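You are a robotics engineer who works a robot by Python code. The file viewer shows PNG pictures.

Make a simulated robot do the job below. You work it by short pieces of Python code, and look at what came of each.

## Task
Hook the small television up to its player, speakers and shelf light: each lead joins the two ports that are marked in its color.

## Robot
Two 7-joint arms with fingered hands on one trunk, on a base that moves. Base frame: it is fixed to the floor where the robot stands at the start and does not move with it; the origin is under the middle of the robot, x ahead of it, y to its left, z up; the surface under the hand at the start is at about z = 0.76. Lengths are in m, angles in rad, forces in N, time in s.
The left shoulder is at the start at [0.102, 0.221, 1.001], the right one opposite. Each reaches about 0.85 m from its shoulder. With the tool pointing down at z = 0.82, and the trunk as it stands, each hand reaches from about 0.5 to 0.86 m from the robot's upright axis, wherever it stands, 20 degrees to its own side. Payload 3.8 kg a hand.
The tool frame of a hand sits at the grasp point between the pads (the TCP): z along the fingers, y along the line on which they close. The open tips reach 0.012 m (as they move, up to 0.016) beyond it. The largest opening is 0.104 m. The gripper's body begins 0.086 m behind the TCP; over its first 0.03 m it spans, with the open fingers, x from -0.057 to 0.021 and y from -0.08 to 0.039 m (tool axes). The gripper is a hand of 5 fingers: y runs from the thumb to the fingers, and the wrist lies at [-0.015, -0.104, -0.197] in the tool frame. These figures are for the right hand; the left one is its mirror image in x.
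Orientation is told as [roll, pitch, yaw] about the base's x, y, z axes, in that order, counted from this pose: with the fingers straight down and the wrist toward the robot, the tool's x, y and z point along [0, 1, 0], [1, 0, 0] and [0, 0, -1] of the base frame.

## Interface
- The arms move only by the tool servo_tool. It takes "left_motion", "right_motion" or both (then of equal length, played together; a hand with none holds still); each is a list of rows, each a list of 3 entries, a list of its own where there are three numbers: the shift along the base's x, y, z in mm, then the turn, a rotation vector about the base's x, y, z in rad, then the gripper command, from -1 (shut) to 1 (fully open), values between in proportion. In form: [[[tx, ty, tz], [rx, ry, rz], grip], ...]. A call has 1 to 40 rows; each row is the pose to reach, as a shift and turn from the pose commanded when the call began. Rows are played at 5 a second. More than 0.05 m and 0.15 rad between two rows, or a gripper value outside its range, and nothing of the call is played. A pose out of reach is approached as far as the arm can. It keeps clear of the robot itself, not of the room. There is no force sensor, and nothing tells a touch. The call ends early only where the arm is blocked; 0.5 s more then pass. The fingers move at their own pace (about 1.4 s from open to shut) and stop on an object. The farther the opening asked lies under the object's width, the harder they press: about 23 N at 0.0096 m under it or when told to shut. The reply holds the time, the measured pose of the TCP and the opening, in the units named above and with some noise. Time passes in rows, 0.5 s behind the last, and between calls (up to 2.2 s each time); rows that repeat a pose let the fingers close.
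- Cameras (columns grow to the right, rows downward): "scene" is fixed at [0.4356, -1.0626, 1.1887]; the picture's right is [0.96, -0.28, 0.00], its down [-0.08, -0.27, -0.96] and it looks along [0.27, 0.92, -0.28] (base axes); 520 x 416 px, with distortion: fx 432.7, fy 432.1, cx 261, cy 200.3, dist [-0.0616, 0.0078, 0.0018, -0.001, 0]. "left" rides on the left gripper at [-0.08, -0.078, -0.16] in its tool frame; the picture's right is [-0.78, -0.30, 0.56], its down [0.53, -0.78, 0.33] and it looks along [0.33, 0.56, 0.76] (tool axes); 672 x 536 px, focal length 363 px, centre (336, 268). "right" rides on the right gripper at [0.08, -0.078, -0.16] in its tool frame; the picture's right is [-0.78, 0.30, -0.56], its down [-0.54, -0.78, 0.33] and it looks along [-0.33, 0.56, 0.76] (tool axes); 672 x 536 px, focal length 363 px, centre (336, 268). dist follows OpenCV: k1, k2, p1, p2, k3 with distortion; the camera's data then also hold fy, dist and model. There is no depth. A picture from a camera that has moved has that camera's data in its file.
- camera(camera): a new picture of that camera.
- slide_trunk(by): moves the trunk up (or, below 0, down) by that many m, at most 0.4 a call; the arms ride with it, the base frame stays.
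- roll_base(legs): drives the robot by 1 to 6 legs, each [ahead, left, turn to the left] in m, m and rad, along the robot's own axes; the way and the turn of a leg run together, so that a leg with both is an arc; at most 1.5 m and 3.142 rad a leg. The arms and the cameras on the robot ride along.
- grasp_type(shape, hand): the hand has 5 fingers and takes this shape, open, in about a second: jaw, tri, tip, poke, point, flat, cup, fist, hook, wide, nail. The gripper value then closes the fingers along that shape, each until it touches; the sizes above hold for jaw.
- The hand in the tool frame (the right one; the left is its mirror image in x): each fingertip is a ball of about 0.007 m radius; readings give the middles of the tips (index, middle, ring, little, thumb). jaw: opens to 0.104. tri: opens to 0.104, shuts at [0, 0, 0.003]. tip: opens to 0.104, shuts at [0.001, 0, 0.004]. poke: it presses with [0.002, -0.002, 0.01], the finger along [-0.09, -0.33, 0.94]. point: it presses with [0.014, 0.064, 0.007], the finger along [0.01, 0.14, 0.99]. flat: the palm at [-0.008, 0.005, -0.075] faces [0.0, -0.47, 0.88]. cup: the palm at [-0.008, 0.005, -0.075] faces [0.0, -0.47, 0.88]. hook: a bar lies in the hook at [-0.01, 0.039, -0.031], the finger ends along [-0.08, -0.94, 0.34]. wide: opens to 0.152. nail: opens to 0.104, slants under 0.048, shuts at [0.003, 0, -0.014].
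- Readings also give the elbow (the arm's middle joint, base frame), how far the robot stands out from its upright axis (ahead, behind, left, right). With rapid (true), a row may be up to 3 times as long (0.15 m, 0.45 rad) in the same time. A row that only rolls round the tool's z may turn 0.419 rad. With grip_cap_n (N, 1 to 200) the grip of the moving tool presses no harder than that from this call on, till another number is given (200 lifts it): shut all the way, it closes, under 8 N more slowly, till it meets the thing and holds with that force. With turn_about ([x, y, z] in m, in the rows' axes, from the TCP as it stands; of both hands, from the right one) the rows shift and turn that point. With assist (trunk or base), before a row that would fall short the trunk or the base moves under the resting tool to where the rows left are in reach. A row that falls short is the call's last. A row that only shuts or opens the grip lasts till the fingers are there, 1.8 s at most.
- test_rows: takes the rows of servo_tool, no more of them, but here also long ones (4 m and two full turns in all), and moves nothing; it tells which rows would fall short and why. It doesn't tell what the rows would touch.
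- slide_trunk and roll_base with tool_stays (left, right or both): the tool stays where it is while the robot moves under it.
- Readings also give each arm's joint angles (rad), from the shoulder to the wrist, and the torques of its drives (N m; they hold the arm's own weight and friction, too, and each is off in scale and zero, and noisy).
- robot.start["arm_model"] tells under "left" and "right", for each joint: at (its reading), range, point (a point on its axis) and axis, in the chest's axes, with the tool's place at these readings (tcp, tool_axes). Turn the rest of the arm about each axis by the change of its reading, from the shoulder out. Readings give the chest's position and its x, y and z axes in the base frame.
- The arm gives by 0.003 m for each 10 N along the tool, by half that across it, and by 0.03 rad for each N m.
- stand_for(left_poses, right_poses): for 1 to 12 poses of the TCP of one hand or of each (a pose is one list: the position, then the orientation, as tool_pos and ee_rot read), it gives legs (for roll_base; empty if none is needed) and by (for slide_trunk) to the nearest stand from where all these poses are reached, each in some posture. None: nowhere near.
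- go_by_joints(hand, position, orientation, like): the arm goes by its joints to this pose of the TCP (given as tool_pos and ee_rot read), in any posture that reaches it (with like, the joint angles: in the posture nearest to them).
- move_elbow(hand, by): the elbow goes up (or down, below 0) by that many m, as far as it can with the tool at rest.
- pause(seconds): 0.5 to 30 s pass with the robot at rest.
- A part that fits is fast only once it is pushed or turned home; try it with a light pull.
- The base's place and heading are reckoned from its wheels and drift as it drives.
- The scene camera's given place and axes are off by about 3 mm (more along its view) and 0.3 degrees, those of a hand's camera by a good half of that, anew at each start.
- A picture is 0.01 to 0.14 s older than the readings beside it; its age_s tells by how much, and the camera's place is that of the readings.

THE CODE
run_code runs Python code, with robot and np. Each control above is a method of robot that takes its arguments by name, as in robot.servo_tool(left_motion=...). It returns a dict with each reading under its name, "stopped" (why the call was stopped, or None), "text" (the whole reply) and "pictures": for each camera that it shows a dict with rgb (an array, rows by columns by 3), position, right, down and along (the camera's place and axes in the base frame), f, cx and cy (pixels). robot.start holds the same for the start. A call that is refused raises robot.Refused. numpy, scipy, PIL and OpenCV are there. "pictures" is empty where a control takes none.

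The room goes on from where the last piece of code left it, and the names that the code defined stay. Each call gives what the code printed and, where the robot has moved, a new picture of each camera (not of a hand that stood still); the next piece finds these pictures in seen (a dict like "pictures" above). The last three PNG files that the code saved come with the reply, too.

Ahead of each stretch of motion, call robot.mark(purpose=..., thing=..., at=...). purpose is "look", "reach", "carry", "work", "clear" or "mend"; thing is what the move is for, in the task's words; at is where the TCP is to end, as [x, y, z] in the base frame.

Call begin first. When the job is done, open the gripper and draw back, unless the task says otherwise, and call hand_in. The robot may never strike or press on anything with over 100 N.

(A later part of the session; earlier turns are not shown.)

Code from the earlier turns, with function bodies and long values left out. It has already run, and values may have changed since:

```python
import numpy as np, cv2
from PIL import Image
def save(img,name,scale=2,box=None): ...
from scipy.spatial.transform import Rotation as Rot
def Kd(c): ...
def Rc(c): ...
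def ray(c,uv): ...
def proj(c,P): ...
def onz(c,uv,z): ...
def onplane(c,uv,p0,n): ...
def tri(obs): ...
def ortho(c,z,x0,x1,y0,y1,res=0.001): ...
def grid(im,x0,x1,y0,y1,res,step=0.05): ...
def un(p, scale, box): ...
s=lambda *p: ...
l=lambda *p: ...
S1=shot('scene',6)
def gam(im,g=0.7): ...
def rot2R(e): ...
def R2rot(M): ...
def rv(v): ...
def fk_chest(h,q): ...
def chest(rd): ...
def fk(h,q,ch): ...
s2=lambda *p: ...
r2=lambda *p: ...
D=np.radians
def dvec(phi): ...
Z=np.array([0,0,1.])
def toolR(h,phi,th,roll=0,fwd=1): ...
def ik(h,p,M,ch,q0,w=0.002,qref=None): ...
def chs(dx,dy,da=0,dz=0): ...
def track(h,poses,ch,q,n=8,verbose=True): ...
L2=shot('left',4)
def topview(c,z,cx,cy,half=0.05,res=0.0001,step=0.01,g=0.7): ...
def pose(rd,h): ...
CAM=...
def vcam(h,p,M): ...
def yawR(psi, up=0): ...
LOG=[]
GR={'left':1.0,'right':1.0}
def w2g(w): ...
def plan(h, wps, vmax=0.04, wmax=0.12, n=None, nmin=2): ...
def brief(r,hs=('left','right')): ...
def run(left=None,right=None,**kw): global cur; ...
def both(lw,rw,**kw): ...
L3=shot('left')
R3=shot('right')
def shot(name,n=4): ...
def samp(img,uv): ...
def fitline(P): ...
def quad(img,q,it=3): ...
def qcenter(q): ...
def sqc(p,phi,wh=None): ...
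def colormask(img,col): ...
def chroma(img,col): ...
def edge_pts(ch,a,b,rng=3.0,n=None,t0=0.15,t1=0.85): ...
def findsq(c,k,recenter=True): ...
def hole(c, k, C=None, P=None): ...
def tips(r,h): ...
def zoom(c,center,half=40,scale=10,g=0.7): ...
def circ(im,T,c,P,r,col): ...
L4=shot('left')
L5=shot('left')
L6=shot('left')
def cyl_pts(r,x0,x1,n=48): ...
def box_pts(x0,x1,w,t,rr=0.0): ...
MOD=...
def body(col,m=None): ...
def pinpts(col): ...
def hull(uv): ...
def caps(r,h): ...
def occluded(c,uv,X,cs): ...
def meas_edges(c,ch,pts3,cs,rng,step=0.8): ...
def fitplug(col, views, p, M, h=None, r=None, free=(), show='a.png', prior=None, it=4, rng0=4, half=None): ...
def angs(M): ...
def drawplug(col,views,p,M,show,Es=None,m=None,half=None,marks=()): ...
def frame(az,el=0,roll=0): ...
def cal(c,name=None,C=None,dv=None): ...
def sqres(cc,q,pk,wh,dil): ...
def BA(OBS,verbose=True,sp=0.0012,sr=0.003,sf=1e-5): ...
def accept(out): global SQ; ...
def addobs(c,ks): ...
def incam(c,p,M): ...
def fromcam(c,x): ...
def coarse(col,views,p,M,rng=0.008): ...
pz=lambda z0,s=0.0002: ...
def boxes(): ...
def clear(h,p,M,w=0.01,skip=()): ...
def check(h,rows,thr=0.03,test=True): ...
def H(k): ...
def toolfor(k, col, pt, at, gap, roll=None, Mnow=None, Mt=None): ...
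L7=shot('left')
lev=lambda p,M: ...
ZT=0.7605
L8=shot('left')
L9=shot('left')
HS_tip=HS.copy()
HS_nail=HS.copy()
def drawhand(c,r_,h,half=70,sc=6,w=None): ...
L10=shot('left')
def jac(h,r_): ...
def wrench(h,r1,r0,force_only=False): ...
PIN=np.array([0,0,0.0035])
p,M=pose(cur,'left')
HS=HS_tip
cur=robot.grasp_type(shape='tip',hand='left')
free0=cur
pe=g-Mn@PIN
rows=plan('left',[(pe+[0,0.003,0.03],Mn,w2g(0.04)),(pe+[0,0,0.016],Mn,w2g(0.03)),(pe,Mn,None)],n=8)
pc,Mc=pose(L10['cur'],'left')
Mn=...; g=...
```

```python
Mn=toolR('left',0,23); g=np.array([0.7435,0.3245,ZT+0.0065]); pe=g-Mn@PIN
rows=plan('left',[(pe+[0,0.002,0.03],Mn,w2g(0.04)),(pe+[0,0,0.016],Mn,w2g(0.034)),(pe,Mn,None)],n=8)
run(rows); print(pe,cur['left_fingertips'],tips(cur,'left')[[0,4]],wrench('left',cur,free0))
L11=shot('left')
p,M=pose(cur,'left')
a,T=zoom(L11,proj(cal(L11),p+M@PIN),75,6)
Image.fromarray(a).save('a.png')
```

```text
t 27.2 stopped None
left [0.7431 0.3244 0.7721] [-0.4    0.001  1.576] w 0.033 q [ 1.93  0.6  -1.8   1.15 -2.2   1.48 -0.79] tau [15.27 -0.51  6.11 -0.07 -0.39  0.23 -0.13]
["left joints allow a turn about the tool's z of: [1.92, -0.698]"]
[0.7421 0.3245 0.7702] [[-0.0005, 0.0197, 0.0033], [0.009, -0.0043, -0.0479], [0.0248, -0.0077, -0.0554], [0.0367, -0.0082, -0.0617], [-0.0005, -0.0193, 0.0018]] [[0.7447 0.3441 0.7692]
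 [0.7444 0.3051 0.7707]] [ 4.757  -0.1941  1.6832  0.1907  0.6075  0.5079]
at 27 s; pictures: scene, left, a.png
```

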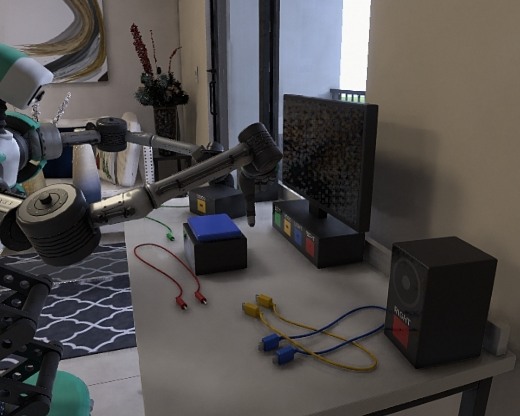

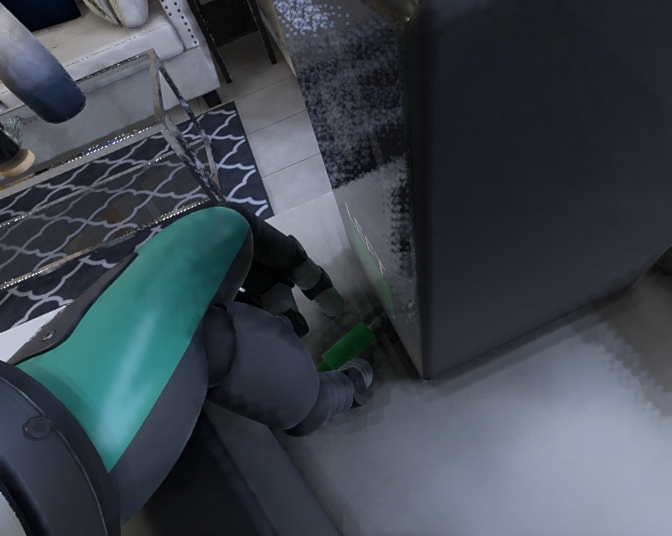

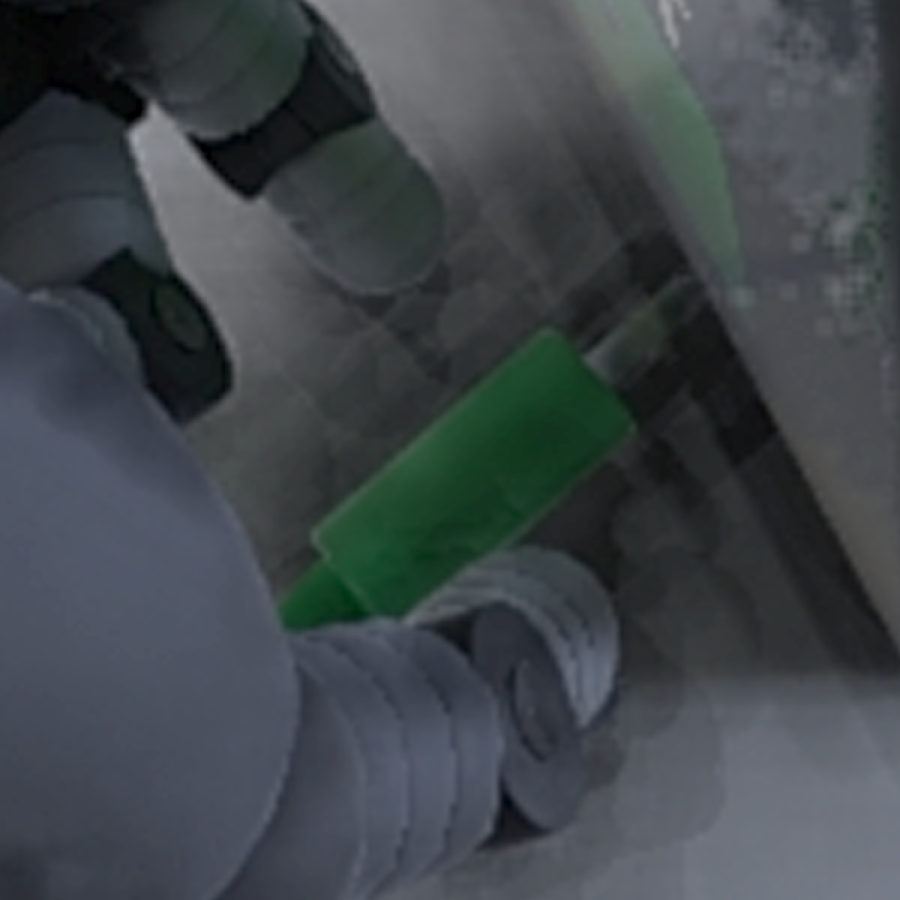

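```python
w=[float(D(3.5)),0,0]
run([[[-0.5,0,-1.5],[w[0]/2,0,0],GR['left']],[[-1,0,-2.5],w,GR['left']],[[-1,0,-2.5],w,-1],[[-1,0,-2.5],w,-1]],grip_cap_n=5)
print(cur['left_fingertips'],tips(cur,'left')[[0,4]],wrench('left',cur,free0))
L12=shot('left')
p,M=pose(cur,'left')
a,T=zoom(L12,proj(cal(L12),p+M@PIN),60,7)
Image.fromarray(a).save('a.png')
```

```text
t 29.9 stopped None
left [0.7411 0.3217 0.7724] [-0.409 -0.051  1.571] w 0.0047 q [ 1.94  0.58 -1.82  1.16 -2.24  1.5  -0.77] tau [11.33  1.19  3.36 -1.49 -0.04  0.62 -0.15]
["left joints allow a turn about the tool's z of: [1.92, -0.698]"]
[[-0.0006, 0.0074, 0.0041], [0.0077, -0.004, -0.0549], [0.0251, -0.0072, -0.0617], [0.036, -0.007, -0.067], [-0.0027, -0.0163, 0.0038]] [[0.7433 0.3293 0.7693]
 [0.7451 0.3055 0.7692]] [-0.5536 -2.8258  9.2439 -0.1714 -0.0353 -0.1441]
at 30 s; pictures: scene, left, a.png
```

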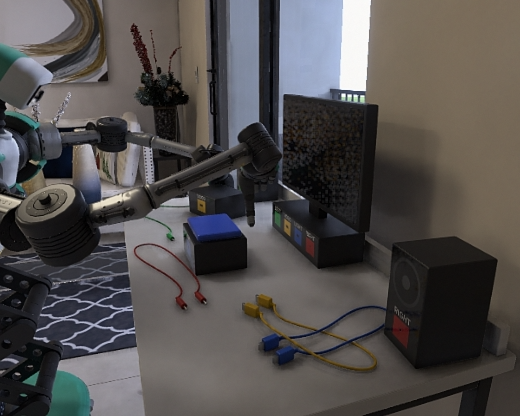

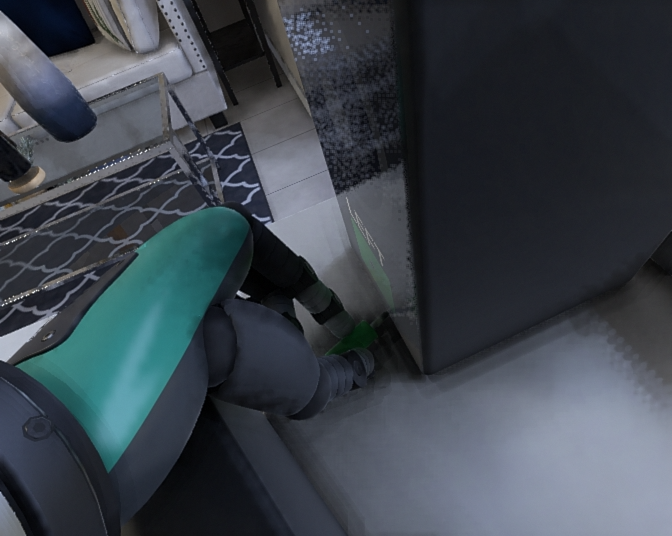

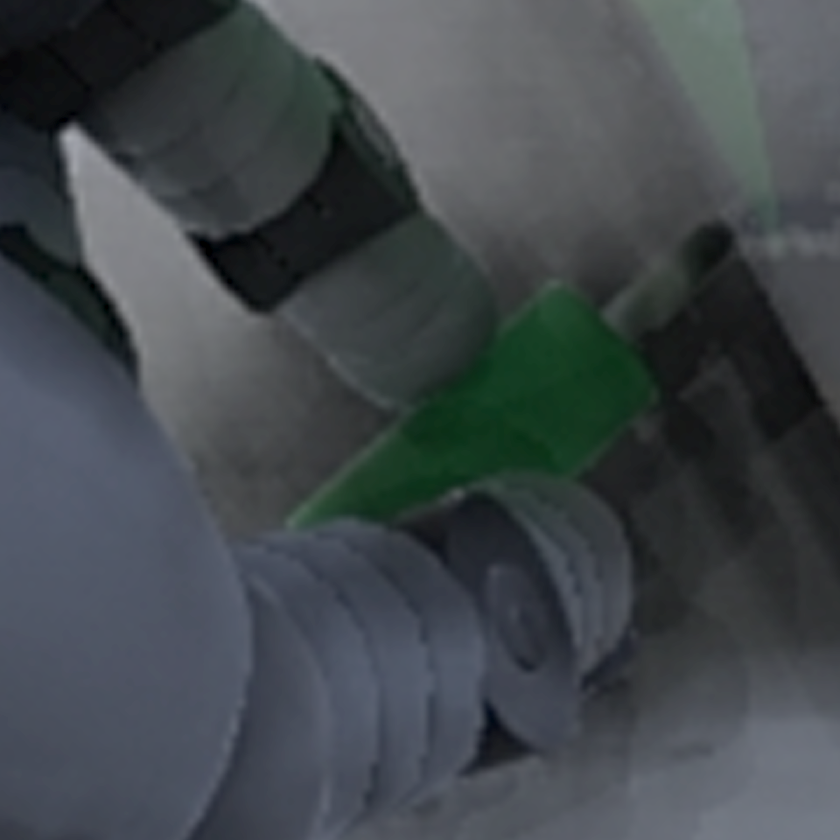

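```python
robot.mark(purpose='carry',thing='green lead',at=[0.755,0.339,0.803])
run([[[-1,0,5],[0,0,0],-1],[[-3,0,12],[0,0,0],-1],[[-7,3,22],[-0.05,0,0],-1],[[-12,8,34],[-0.12,0,0],-1],[[-16,13,44],[-0.19,0,0],-1],[[-17,15,48],[-0.22,0,0],-1]])
print(cur['left_fingertips'])
L13=shot('left');R13=shot('right')
p,M=pose(cur,'left')
a,T=zoom(L13,proj(cal(L13),p+M@PIN),70,6); b,_=zoom(R13,proj(cal(R13),p),35,12)
Image.fromarray(np.hstack([a,b])).save('a.png')
```

```text
t 31.6 stopped None
left [0.7237 0.3396 0.8154] [-0.404  0.157  1.575] w 0.0 q [ 2.    0.76 -1.71  1.28 -2.09  1.5  -0.84] tau [15.92 -1.37  7.41 -1.34 -0.78  0.06 -0.06]
["left joints allow a turn about the tool's z of: [1.571, -0.873]"]
[[-0.0016, 0.0038, 0.0041], [0.0092, -0.0042, -0.0476], [0.0253, -0.0072, -0.056], [0.0367, -0.0085, -0.0623], [-0.0002, -0.0088, 0.0041]]
at 32 s; pictures: scene, left, a.png
```

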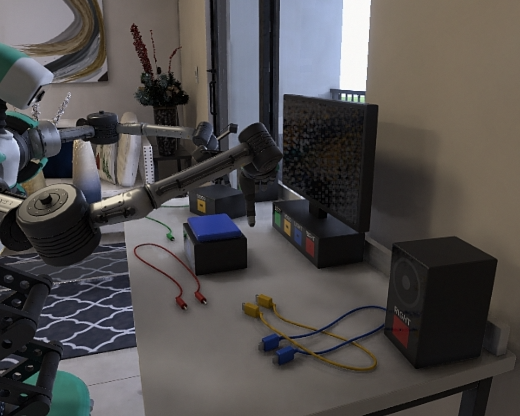

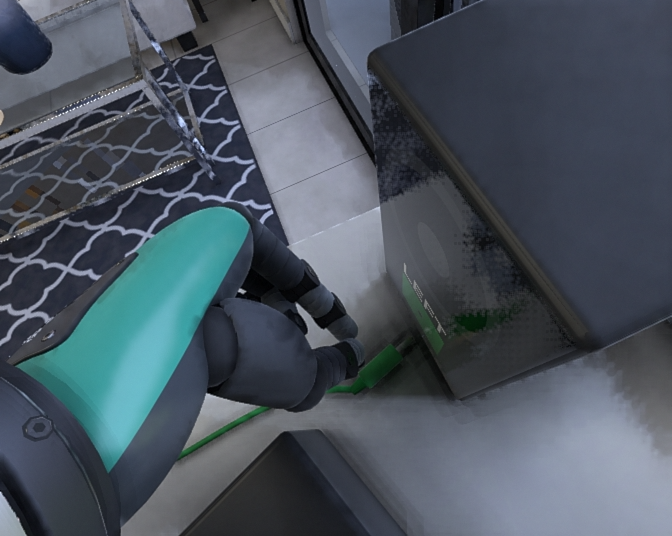

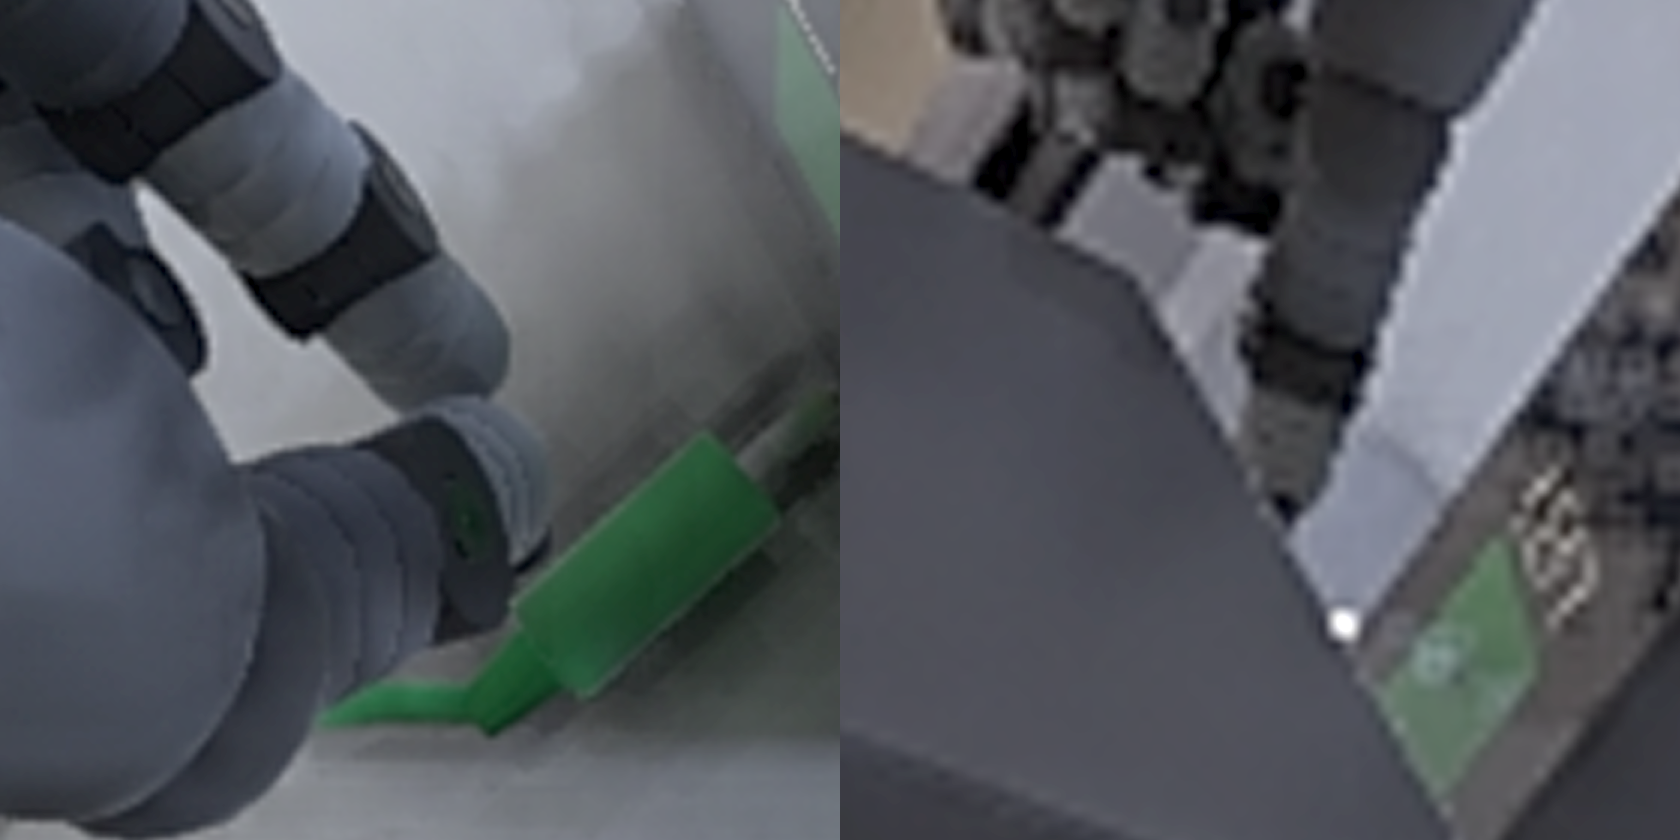

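```python
ZT=0.7617; zc=ZT+0.0058
def lieplug(col,c,uv,az,h=None,z=None,roll=0,show='a.png',rng=0.004,extra=()):
    z=z or zc; c=cal(c); M_=frame(az,0,roll); p_=onz(c,uv,z)+dvec(az)*MOD[col]['L']/2
    p_=coarse(col,[c],p_,M_,rng); o=c['position']; p_=o+(p_-o)*(z-o[2])/(p_[2]-o[2])
    pr=lambda p,M:np.r_[[(p[2]-z)/0.0003]*60,[M[2,0]/0.02]*60,[(angs(M)[2]-roll)/1.5]*(0 if 'r' in MOD[col] else 60)]
    return fitplug(col,[c]+[cal(e) for e in extra],p_,M_,h,cur if h else None,prior=pr,show=show)
for c,uv in((L11,(349,346)),(L13,(380,367))):
    pg,Mgp=lieplug('G',c,uv,23,show='a.png')
print(tri([(cal(L13),(283,432)),(cal(L6),(395,80))]))
save(gam(R13['rgb']),'b.png',4,(40,0,360,220))
```

```text
plug [0.7579 0.3271 0.7675] az 21.5 el 0.0 roll -0.0 n [159] med res 0.03 px sd mm [0.06 0.06 0.06] deg [0.9 0.2 0.2] {}
plug [0.7516 0.3325 0.7675] az 20.7 el -0.0 roll -0.0 n [130] med res 0.01 px sd mm [0.07 0.06 0.06] deg [0.9 0.2 0.2] {}
(array([0.6877, 0.3054, 0.8312]), [array([1.6, 0.9]), array([-0.7, -0.6])])
at 32 s; pictures: a.png, b.png
```

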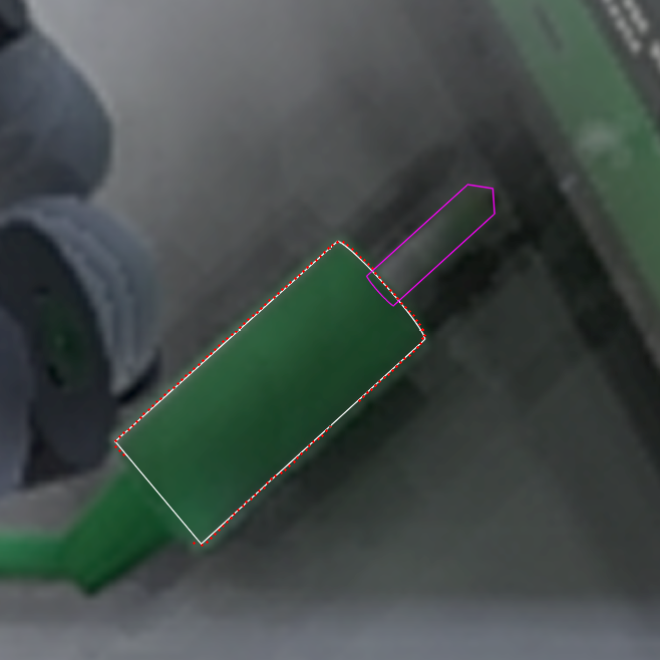

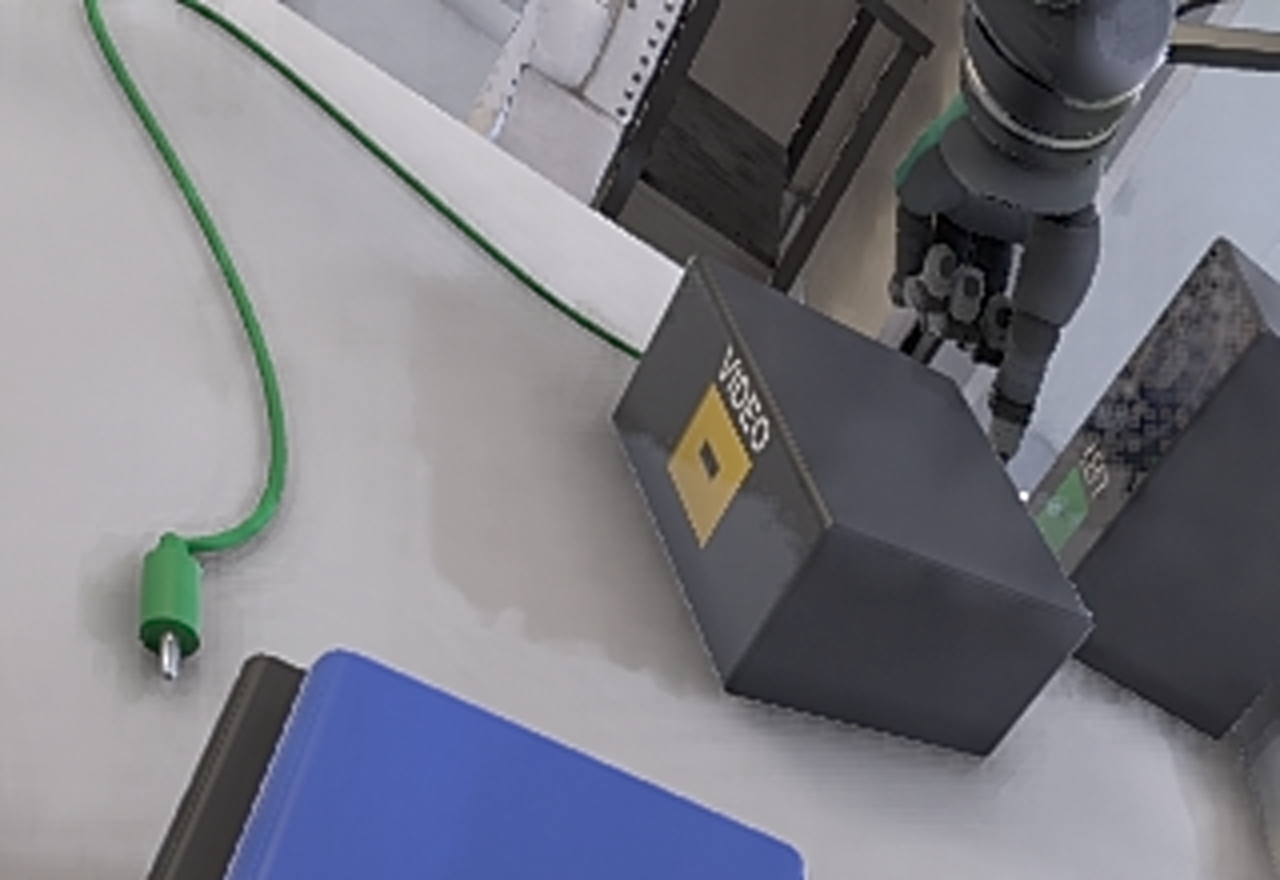

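```python
az=angs(Mgp)[0]; gp=pg-0.013*dvec(az); print(gp)
HS[23,3]=0.022; HS_nail[23,3]=0.022
for th in(8,12,16,20):
  for az_ in(5,10,15,21):
    Mn=toolR('left',az_,th,2); g=np.array([gp[0],gp[1],ZT+0.0075])
    print(th,az_,{k:(round(float(v[0]),4),v[1]) for k,v in clear('left',g-Mn@PIN,Mn,0.026).items() if v[0]<0.04 and k!='table'})
S13=shot('scene'); p,M=pose(cur,'left')
Image.fromarray(drawhand(cal(S13,dv=S1['dv']),cur,'left',45,10)).save('a.png')
Image.fromarray(drawhand(cal(R13,dv=R3['dv']),cur,'left',110,4)).save('b.png')
```

```text
[0.7394 0.3279 0.7675]
8 5 {'player': (0.0106, 17), 'spkL': (0.0206, 10)}
8 10 {'player': (0.0074, 17), 'spkL': (0.017, 23)}
8 15 {'player': (0.0049, 17), 'spkL': (0.0113, 23)}
8 21 {'player': (0.0037, 17), 'spkL': (0.004, 23)}
12 5 {'player': (0.0094, 17), 'spkL': (0.023, 6)}
12 10 {'player': (0.0056, 17), 'spkL': (0.0192, 23)}
12 15 {'player': (0.0025, 17), 'spkL': (0.0147, 23)}
12 21 {'player': (0.0007, 17), 'spkL': (0.0086, 23)}
16 5 {'player': (0.0085, 19), 'spkL': (0.0229, 6)}
16 10 {'player': (0.0044, 17), 'spkL': (0.0213, 23)}
16 15 {'player': (0.0006, 17), 'spkL': (0.0178, 23)}
16 21 {'player': (-0.002, 17), 'spkL': (0.013, 23)}
20 5 {'player': (0.0053, 19), 'spkL': (0.0229, 6)}
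20 10 {'player': (0.0019, 19), 'spkL': (0.0218, 0)}
20 15 {'player': (-0.0007, 17), 'spkL': (0.0201, 0)}
20 21 {'player': (-0.0054, 26), 'spkL': (0.017, 23)}
at 32 s; pictures: a.png, b.png
```

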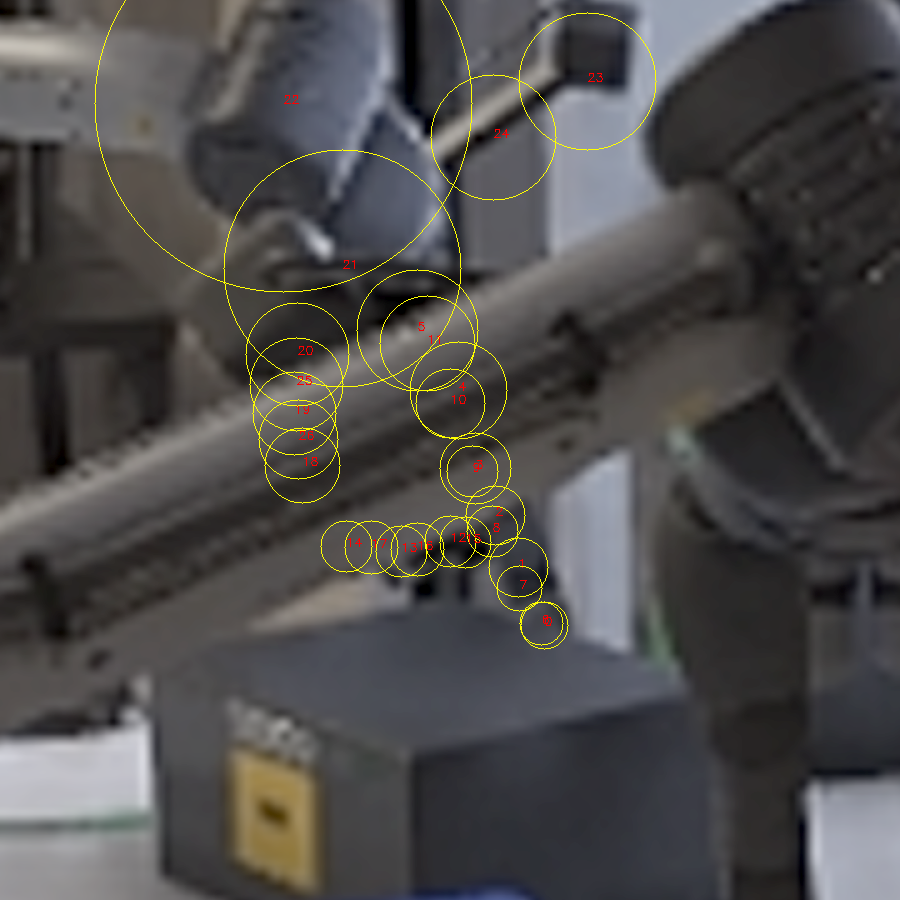

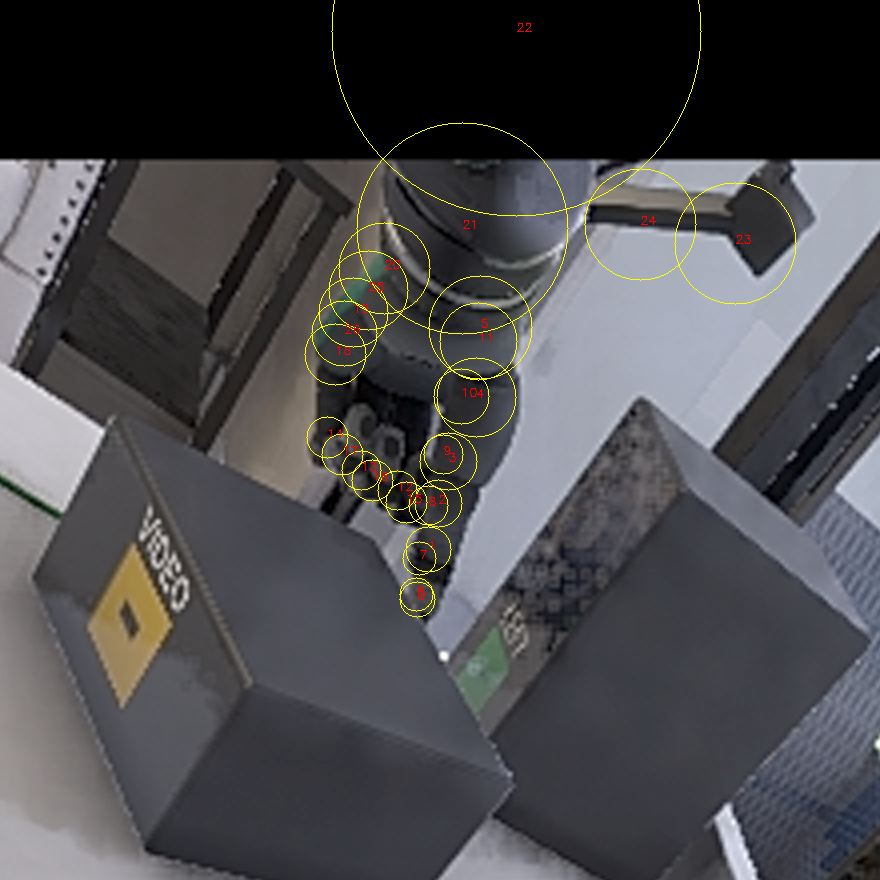

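```python
robot.mark(purpose='mend',thing='green lead',at=[0.70,0.375,0.772])
Mn=toolR('left',5,19,3); g=np.array([gp[0],gp[1]+0.001,0.7688]); pe=g-Mn@PIN
rows=plan('left',[(pe+[-0.004,0.002,0.028],Mn,w2g(0.028)),(pe+[0,0,0.014],Mn,None),(pe,Mn,None)],n=8); check('left',rows,test=False)
run(rows); print(pe,cur['left_fingertips'],tips(cur,'left')[[0,4]],wrench('left',cur,free0))
def look(h='left',half=60,sc=7,name='a.png',n=3):
    c=shot(h,n); p,M=pose(cur,h); a,T=zoom(c,proj(cal(c),p+M@PIN),half,sc); Image.fromarray(a).save(name); return c
L14=look()
```

```text
8 rows; clearance {'player': (0.0052, 'part', 19, 'row', 7), 'spkL': (0.0229, 'part', 6, 'row', 7), 'table': (-0.0015, 'part', 0, 'row', 7)}
t 33.7 stopped None
left [0.7404 0.3269 0.7735] [-0.327 -0.048  1.655] w 0.0268 q [ 1.93  0.5  -1.8   1.   -2.17  1.58 -0.83] tau [15.6  -0.77  5.43 -1.14 -0.62  0.24  0.07]
["left joints allow a turn about the tool's z of: [1.92, -0.524]"]
[0.7383 0.3286 0.7721] [[-0.0002, 0.0212, 0.0039], [0.0078, -0.0045, -0.047], [0.0253, -0.0072, -0.056], [0.0367, -0.0085, -0.0623], [0.0006, -0.0214, 0.0035]] [[0.74   0.3483 0.7709]
 [0.7427 0.3058 0.769 ]] [-3.1127  0.325   3.4488 -0.2998 -0.4151 -0.5432]
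at 34 s; pictures: scene, left, a.png
```

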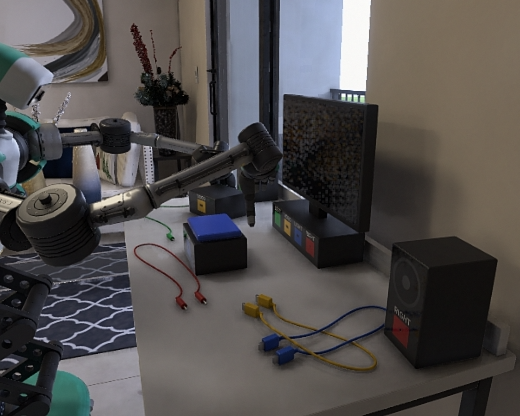

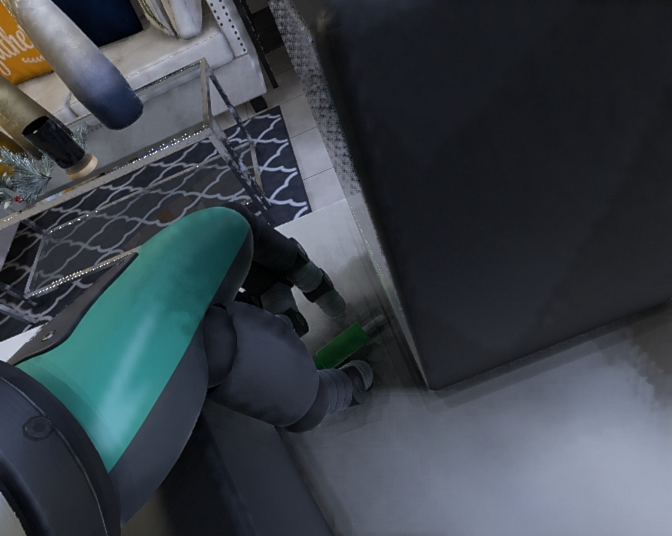

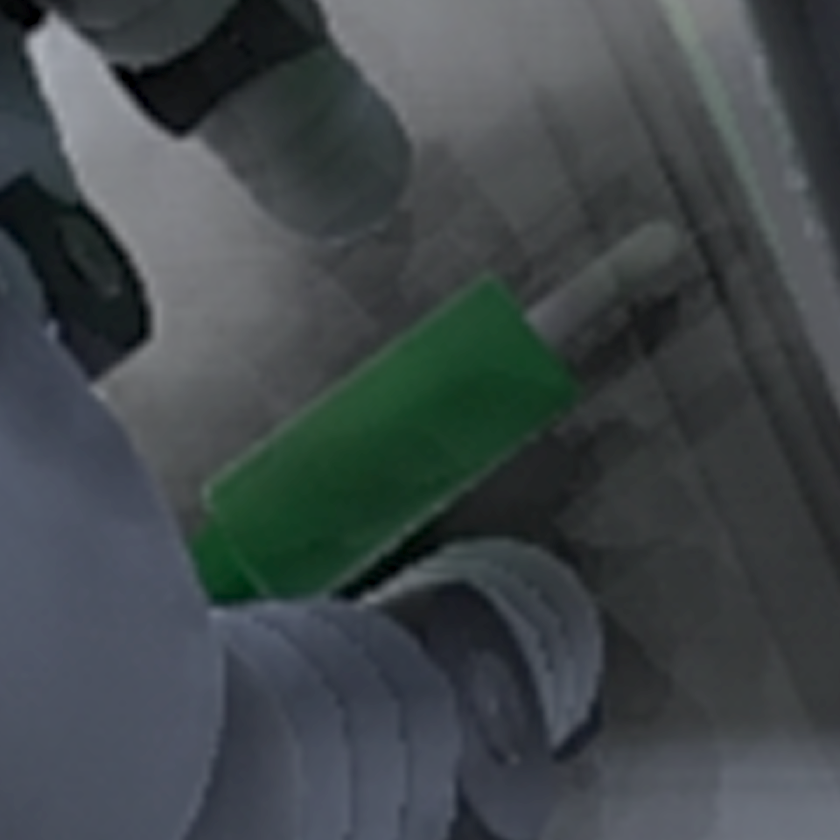

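```python
run([[[-2,0.5,0.3],[0,0,0],w2g(0.022)],[[-2.5,0.5,0],[0,0,0],w2g(0.018)],[[-2.5,0.5,0],[0,0,0],-1]],grip_cap_n=5)
print(cur['left_fingertips'],tips(cur,'left')[[0,4]],wrench('left',cur,free0))
L15=look()
```

```text
t 35.2 stopped None
left [0.7369 0.3287 0.7719] [-0.327 -0.048  1.655] w 0.0163 q [ 1.93  0.51 -1.8   1.03 -2.17  1.58 -0.82] tau [17.58 -0.68  5.77 -1.04 -0.86  0.24  0.07]
["left joints allow a turn about the tool's z of: [1.92, -0.524]"]
[[-0.001, 0.0112, 0.0028], [0.0082, -0.0036, -0.0576], [0.0253, -0.0066, -0.0637], [0.0376, -0.006, -0.0697], [-0.0008, -0.011, 0.0021]] [[0.7378 0.3401 0.7701]
 [0.7392 0.318  0.7696]] [-0.3171 -0.1112  0.559  -0.0994 -0.0063 -0.1372]
at 35 s; pictures: scene, left, a.png
```

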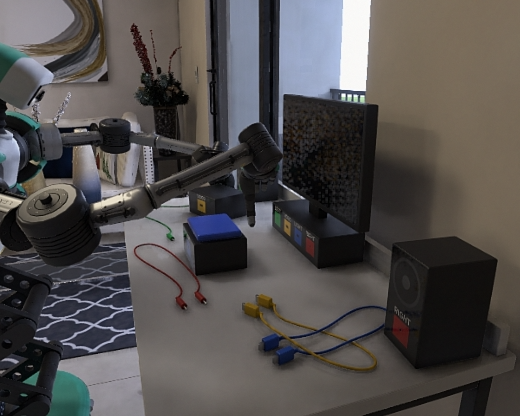

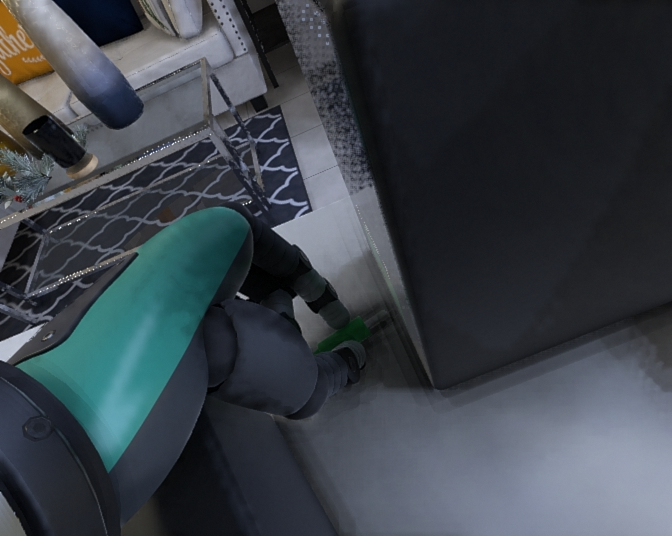

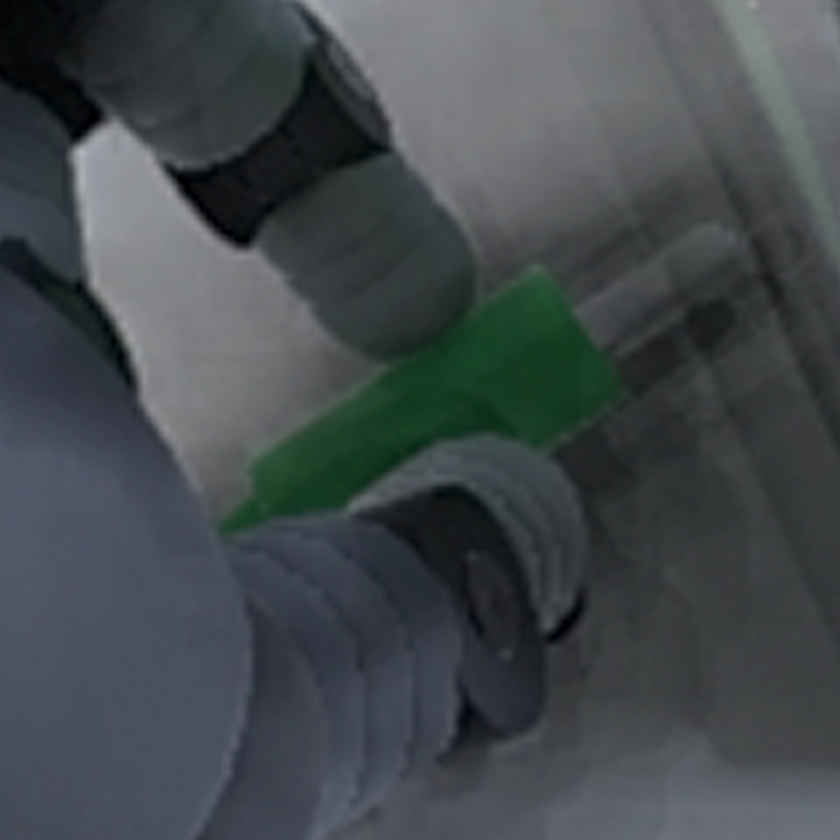

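```python
p,M=pose(cur,'left')
rows=plan('left',[(p+[-0.002,0.001,0.004],M,None),([0.70,0.375,p[2]+0.006],rv(Z*D(8))@M,None)],vmax=0.016); check('left',rows,test=False)
run(rows); print(cur['left_fingertips'])
L16=look(); R16=shot('right')
p,M=pose(cur,'left'); b,_=zoom(R16,proj(cal(R16),p),35,12); Image.fromarray(b).save('b.png')
```

```text
6 rows; clearance {'player': (0.0105, 'part', 19, 'row', 0), 'spkL': (0.0122, 'part', 23, 'row', 3), 'table': (0.003, 'part', 0, 'row', 0)}
t 36.9 stopped None
left [0.7011 0.3752 0.7781] [-0.327 -0.053  1.798] w 0.0166 q [ 1.95  0.65 -1.81  1.17 -2.16  1.68 -0.72] tau [16.27 -0.94  6.54 -1.16 -0.73  0.47  0.1 ]
["left joints allow a turn about the tool's z of: [1.92, -0.698]"]
[[-0.001, 0.0112, 0.0028], [0.0082, -0.0036, -0.0576], [0.0247, -0.0049, -0.0638], [0.0376, -0.006, -0.0697], [-0.0008, -0.011, 0.0021]]
at 37 s; pictures: scene, left, a.png, b.png
```

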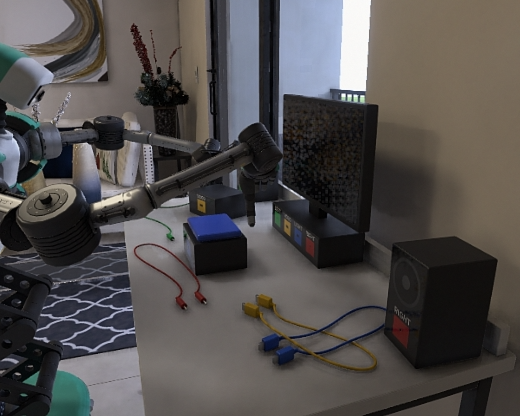

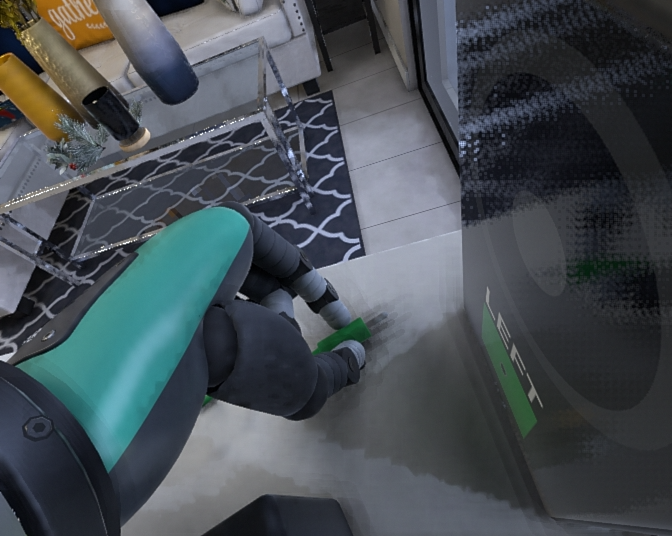

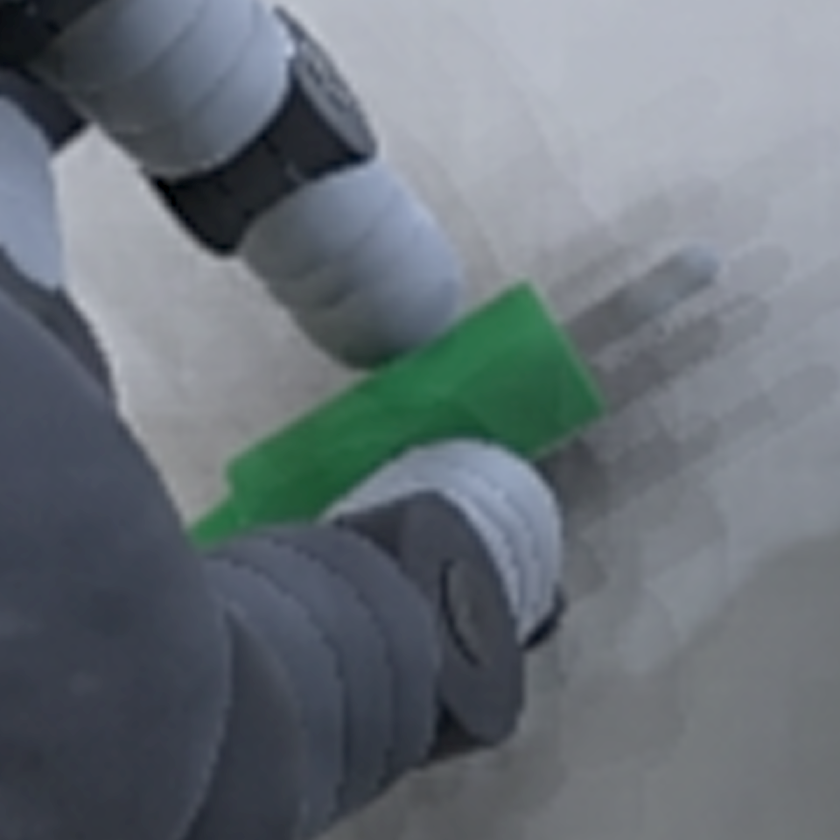

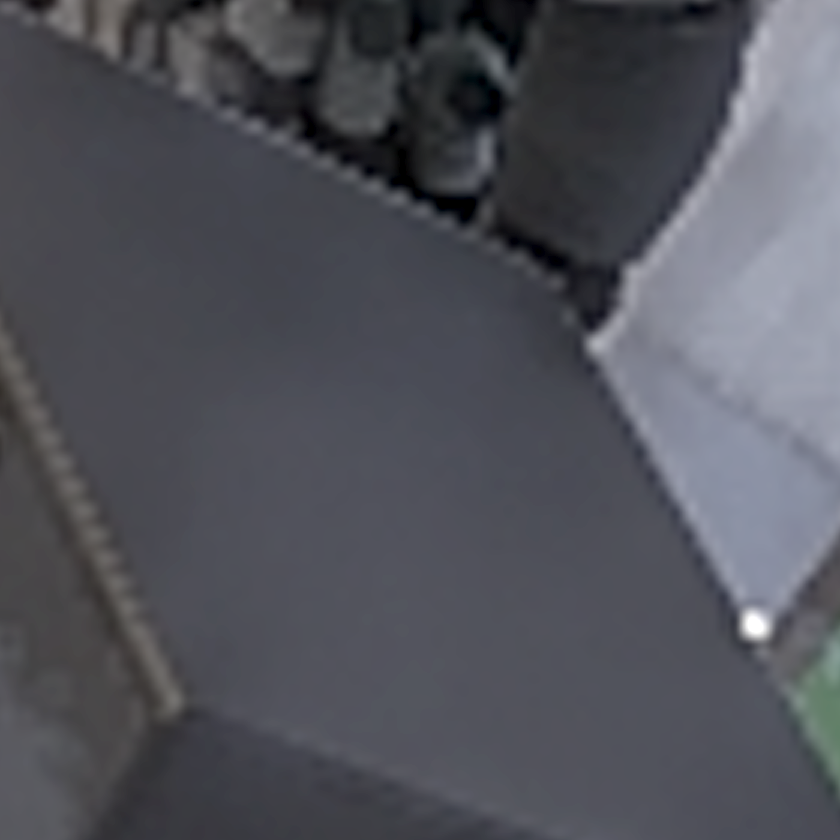

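```python
def toolcam(c,h='left'):
    # the hand camera expressed in the tool frame (fixed numbers, no reading noise)
    d=vcam(h,np.zeros(3),np.eye(3)); d['position']=CAMP[h]; d['rgb']=c['rgb']; d['name']=h; return cal(d)
rel=[]
for c in(L2,L3,L4,L5,L6,L7,L8,L9,L11,L13,L14,L15,L16):
    if 'cur' in c:
        p,M=pose(c['cur'],'left'); rel.append(np.r_[(c['position']-p)@M*1000,Rot.from_matrix((Rc(c)@M)@CAM['left'][1].T).as_rotvec()*1000])
print(np.round(rel,1)); rel=np.array(rel)
CAMP={'left':rel[:,:3].mean(0)/1000,'right':CAM['right'][0]}
ZR={'left_tool_pos':[0,0,0],'left_ee_rot':R2rot(np.eye(3))}
def inhand(col,c,p0,M0,h='left',show=None,rr=None):
    r_=dict(c['cur']); r_[h+'_tool_pos']=[0,0,0]; r_[h+'_ee_rot']=R2rot(np.eye(3))
    return fitplug(col,[toolcam(c,h)],p0,M0,h,r_,show=show,prior=rr)
th=D(19); a0=np.array([-np.cos(th),0.22,np.sin(th)]); a0/=np.linalg.norm(a0); b0=np.cross([0,0,-1.],a0); b0/=np.linalg.norm(b0); M0=np.c_[a0,b0,np.cross(a0,b0)]
p0=coarse('G',[toolcam(L15)],np.array([0,0,0.005])+0.013*a0,M0,0.004)
for c in(L15,L16):
    pt,Mt=inhand('G',c,p0,M0,show='b.png'); print(Mt[:,0], proj(toolcam(c),[pt,pt+0.014*Mt[:,0],pt-0.027*Mt[:,0]]).ravel())
A=[gam(cv2.resize(c['rgb'][300:370,305:395],None,fx=9,fy=9,interpolation=cv2.INTER_CUBIC)).copy() for c in(L15,L16)]
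for im in A: im[::90,::3]=255; im[::3,::90]=255
Image.fromarray(np.hstack(A)).save('a.png')
```

```text
[[ -79.2  -75.3 -161.4    0.6    2.1    0.2]
 [ -80.5  -78.  -161.     0.1   -0.1    1.3]
 [ -80.   -78.6 -160.9   -0.4   -0.6   -0.9]
 [ -80.7  -77.5 -160.2   -2.    -1.8    0.6]
 [ -78.9  -76.8 -160.5   -3.    -0.8    1.5]
 [ -80.6  -75.7 -158.3   -1.2    1.    -0.7]
 [ -80.5  -75.6 -161.2   -2.1    0.8    1.4]
 [ -81.6  -76.1 -160.5   -0.6    1.9   -1.8]
 [ -79.1  -75.1 -161.2   -3.9   -2.     1.9]
 [ -80.1  -78.  -159.3   -3.1   -0.5    3.9]
 [ -78.6  -76.9 -160.1    0.7   -2.4    0. ]]
plug [-0.0121  0.0033  0.0082] az 168.5 el 16.4 roll 179.5 n [58] med res 0.07 px sd mm [0.63 0.71 1.52] deg [0.9 2.1 1.3] {}
[-0.9401  0.191   0.2823] [364.8646 324.5847 386.4459 310.0416 323.1882 352.6693]
plug [-0.0112  0.0031  0.0094] az 167.1 el 23.6 roll 179.9 n [89] med res 0.07 px sd mm [0.57 0.62 1.3 ] deg [0.9 2.1 1.2] {}
[-0.8931  0.2043  0.4008] [364.935  326.2219 386.6469 312.8037 321.9993 352.7567]
at 37 s; pictures: b.png, a.png
```

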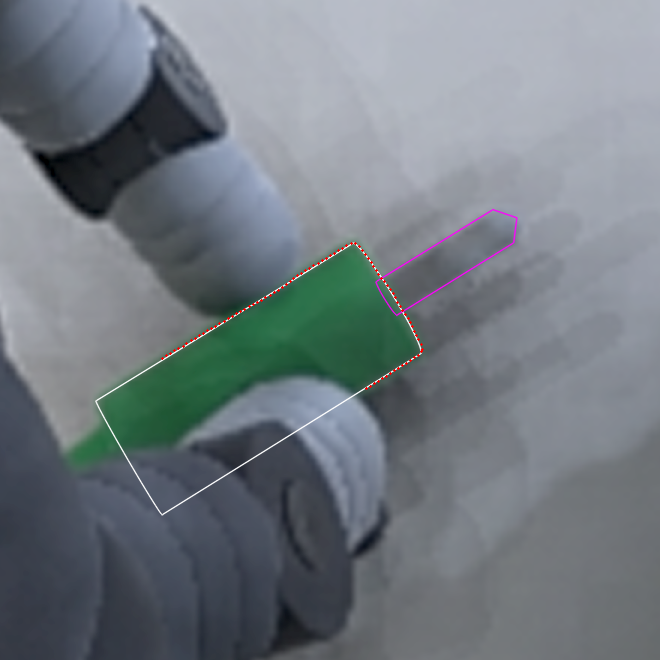

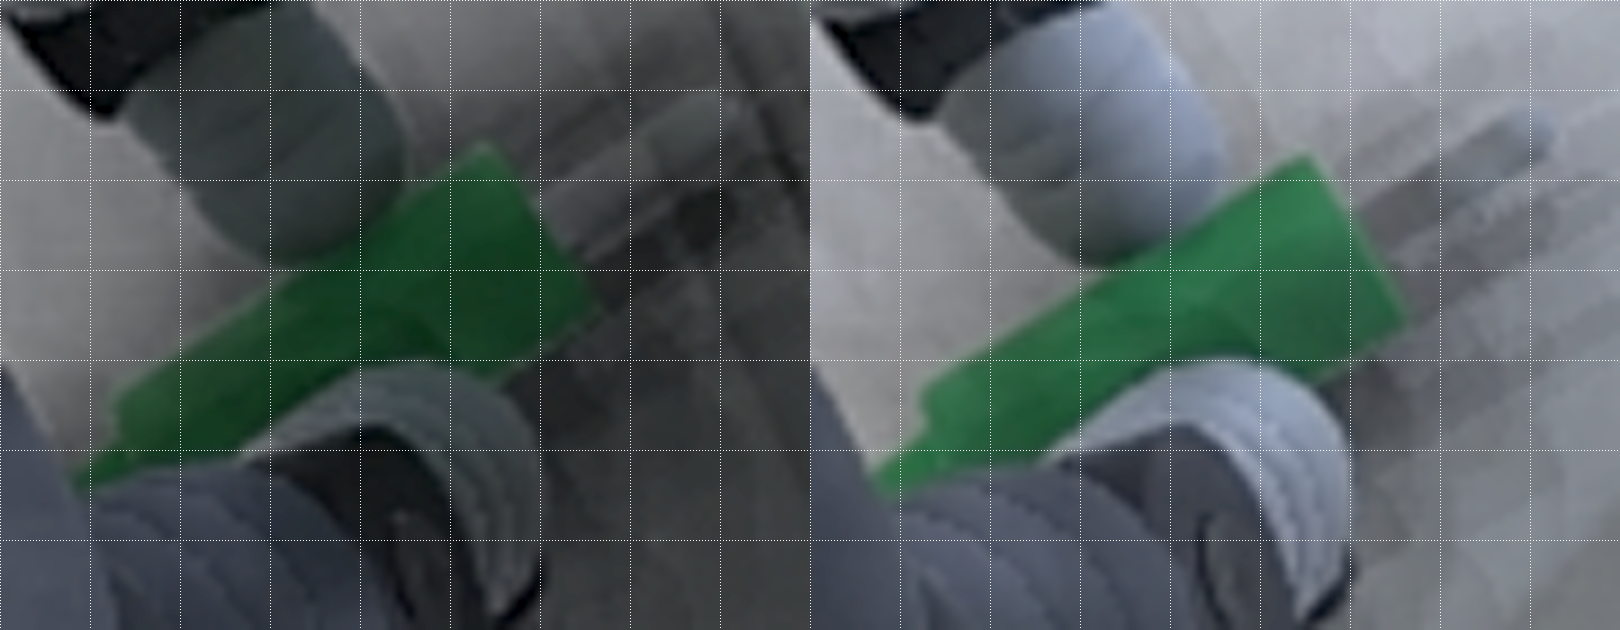

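```python
p,M=pose(cur,'left')
def relcam(c,p,M): return np.r_[(c['position']-p)@M*1000,Rot.from_matrix((Rc(c)@M)@CAM['left'][1].T).as_rotvec()*1000].round(1)
print(cur['pictures'].keys())
for k,c in cur['pictures'].items():
    if k=='left': print('reply',relcam(c,p,M),c['age_s'])
print('L16',relcam(L16,p,M),'seen',relcam(seen['left'],p,M))
for i in range(3):
    c=robot.camera(camera='left'); print(relcam(c['pictures']['left'],p,M),c['pictures']['left']['age_s'],c['taken'])
for r_ in LOG:
    p_,M_=pose(r_,'left'); pf,Mf,_=fk('left',r_['left_joint angles'],chest(r_)); print(r_['clock'],((pf-p_)*1000).round(1),(Rot.from_matrix(Mf@M_.T).as_rotvec()*1000).round(1),r_['robot x, y, heading'],r_['chest position'])
```

```text
dict_keys([])
L16 [ -78.6  -76.9 -160.1    0.7   -2.4    0. ] seen [ -78.6  -76.9 -160.1    0.7   -2.4    0. ]
[ -78.6  -76.9 -160.1    0.7   -2.4    0. ] 0.037 
[ -78.6  -76.9 -160.1    0.7   -2.4    0. ] 0.037 
[ -78.6  -76.9 -160.1    0.7   -2.4    0. ] 0.037 
4.2 [-0.6 -1.2  0.9] [ 1.  -1.1  0.1] [-0.0013, -0.0045, 0.003] [0.0651, -0.0009, 1.0122]
5.7 [ 0.2 -0.5  0.7] [ 0.4  1.4 -0.7] [-0.0013, -0.0045, 0.003] [0.0654, -0.001, 1.0121]
7.8 [ 0.2 -1.8  1.9] [-0.3  1.2 -0.3] [-0.0013, -0.0045, 0.003] [0.0652, -0.0009, 1.0122]
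12.3 [-0.5 -0.2  1.7] [0.1 0.4 0.4] [-0.0013, -0.0045, 0.003] [0.0634, -0.0003, 1.0167]
15.5 [-1.6 -0.  -0.9] [2.  0.9 0.3] [-0.0013, -0.0045, 0.003] [0.0639, -0.0004, 1.0136]
17.2 [-1.3  0.6  0.5] [ 3.9 -0.  -0.2] [-0.0013, -0.0045, 0.003] [0.0639, -0.0003, 1.0136]
20.4 [-0.3  0.6 -0.7] [-0.5  0.7 -0.4] [-0.0013, -0.0045, 0.003] [0.064, -0.0003, 1.0136]
22.1 [-0.2 -0.6 -0.5] [-1.6  1.9  0.9] [-0.0013, -0.0045, 0.003] [0.0618, -0.0006, 1.0138]
24.1 [-1.   1.2 -0.1] [ 1.7  0.2 -0.2] [-0.0013, -0.0045, 0.003] [0.0634, 0.0005, 1.0135]
27.2 [-1.6  1.3 -0.2] [ 0.5 -0.4  1. ] [-0.0013, -0.0045, 0.003] [0.0632, 0.0004, 1.0135]
29.9 [-0.4  0.1  0.8] [ 0.4 -1.6 -1.8] [-0.0013, -0.0045, 0.003] [0.0625, -0.0004, 1.0137]
31.6 [-1.6  0.2  0. ] [ 1.8  1.  -2.7] [-0.0013, -0.0045, 0.003] [0.063, 0.0005, 1.0133]
33.7 [-1.1  0.7  0.6] [ 1.6 -2.   1.8] [-0.0013, -0.0045, 0.003] [0.0641, -0.0008, 1.0138]
35.2 [1.1 0.9 2. ] [ 2.3 -2.2  1.5] [-0.0013, -0.0045, 0.003] [0.0655, 0.0004, 1.015]
36.9 [-0.2  0.6  0.7] [-1.2 -1.   0.3] [-0.0013, -0.0045, 0.003] [0.0655, 0.0005, 1.015]
at 37 s; pictures: none, as the robot has not moved
```

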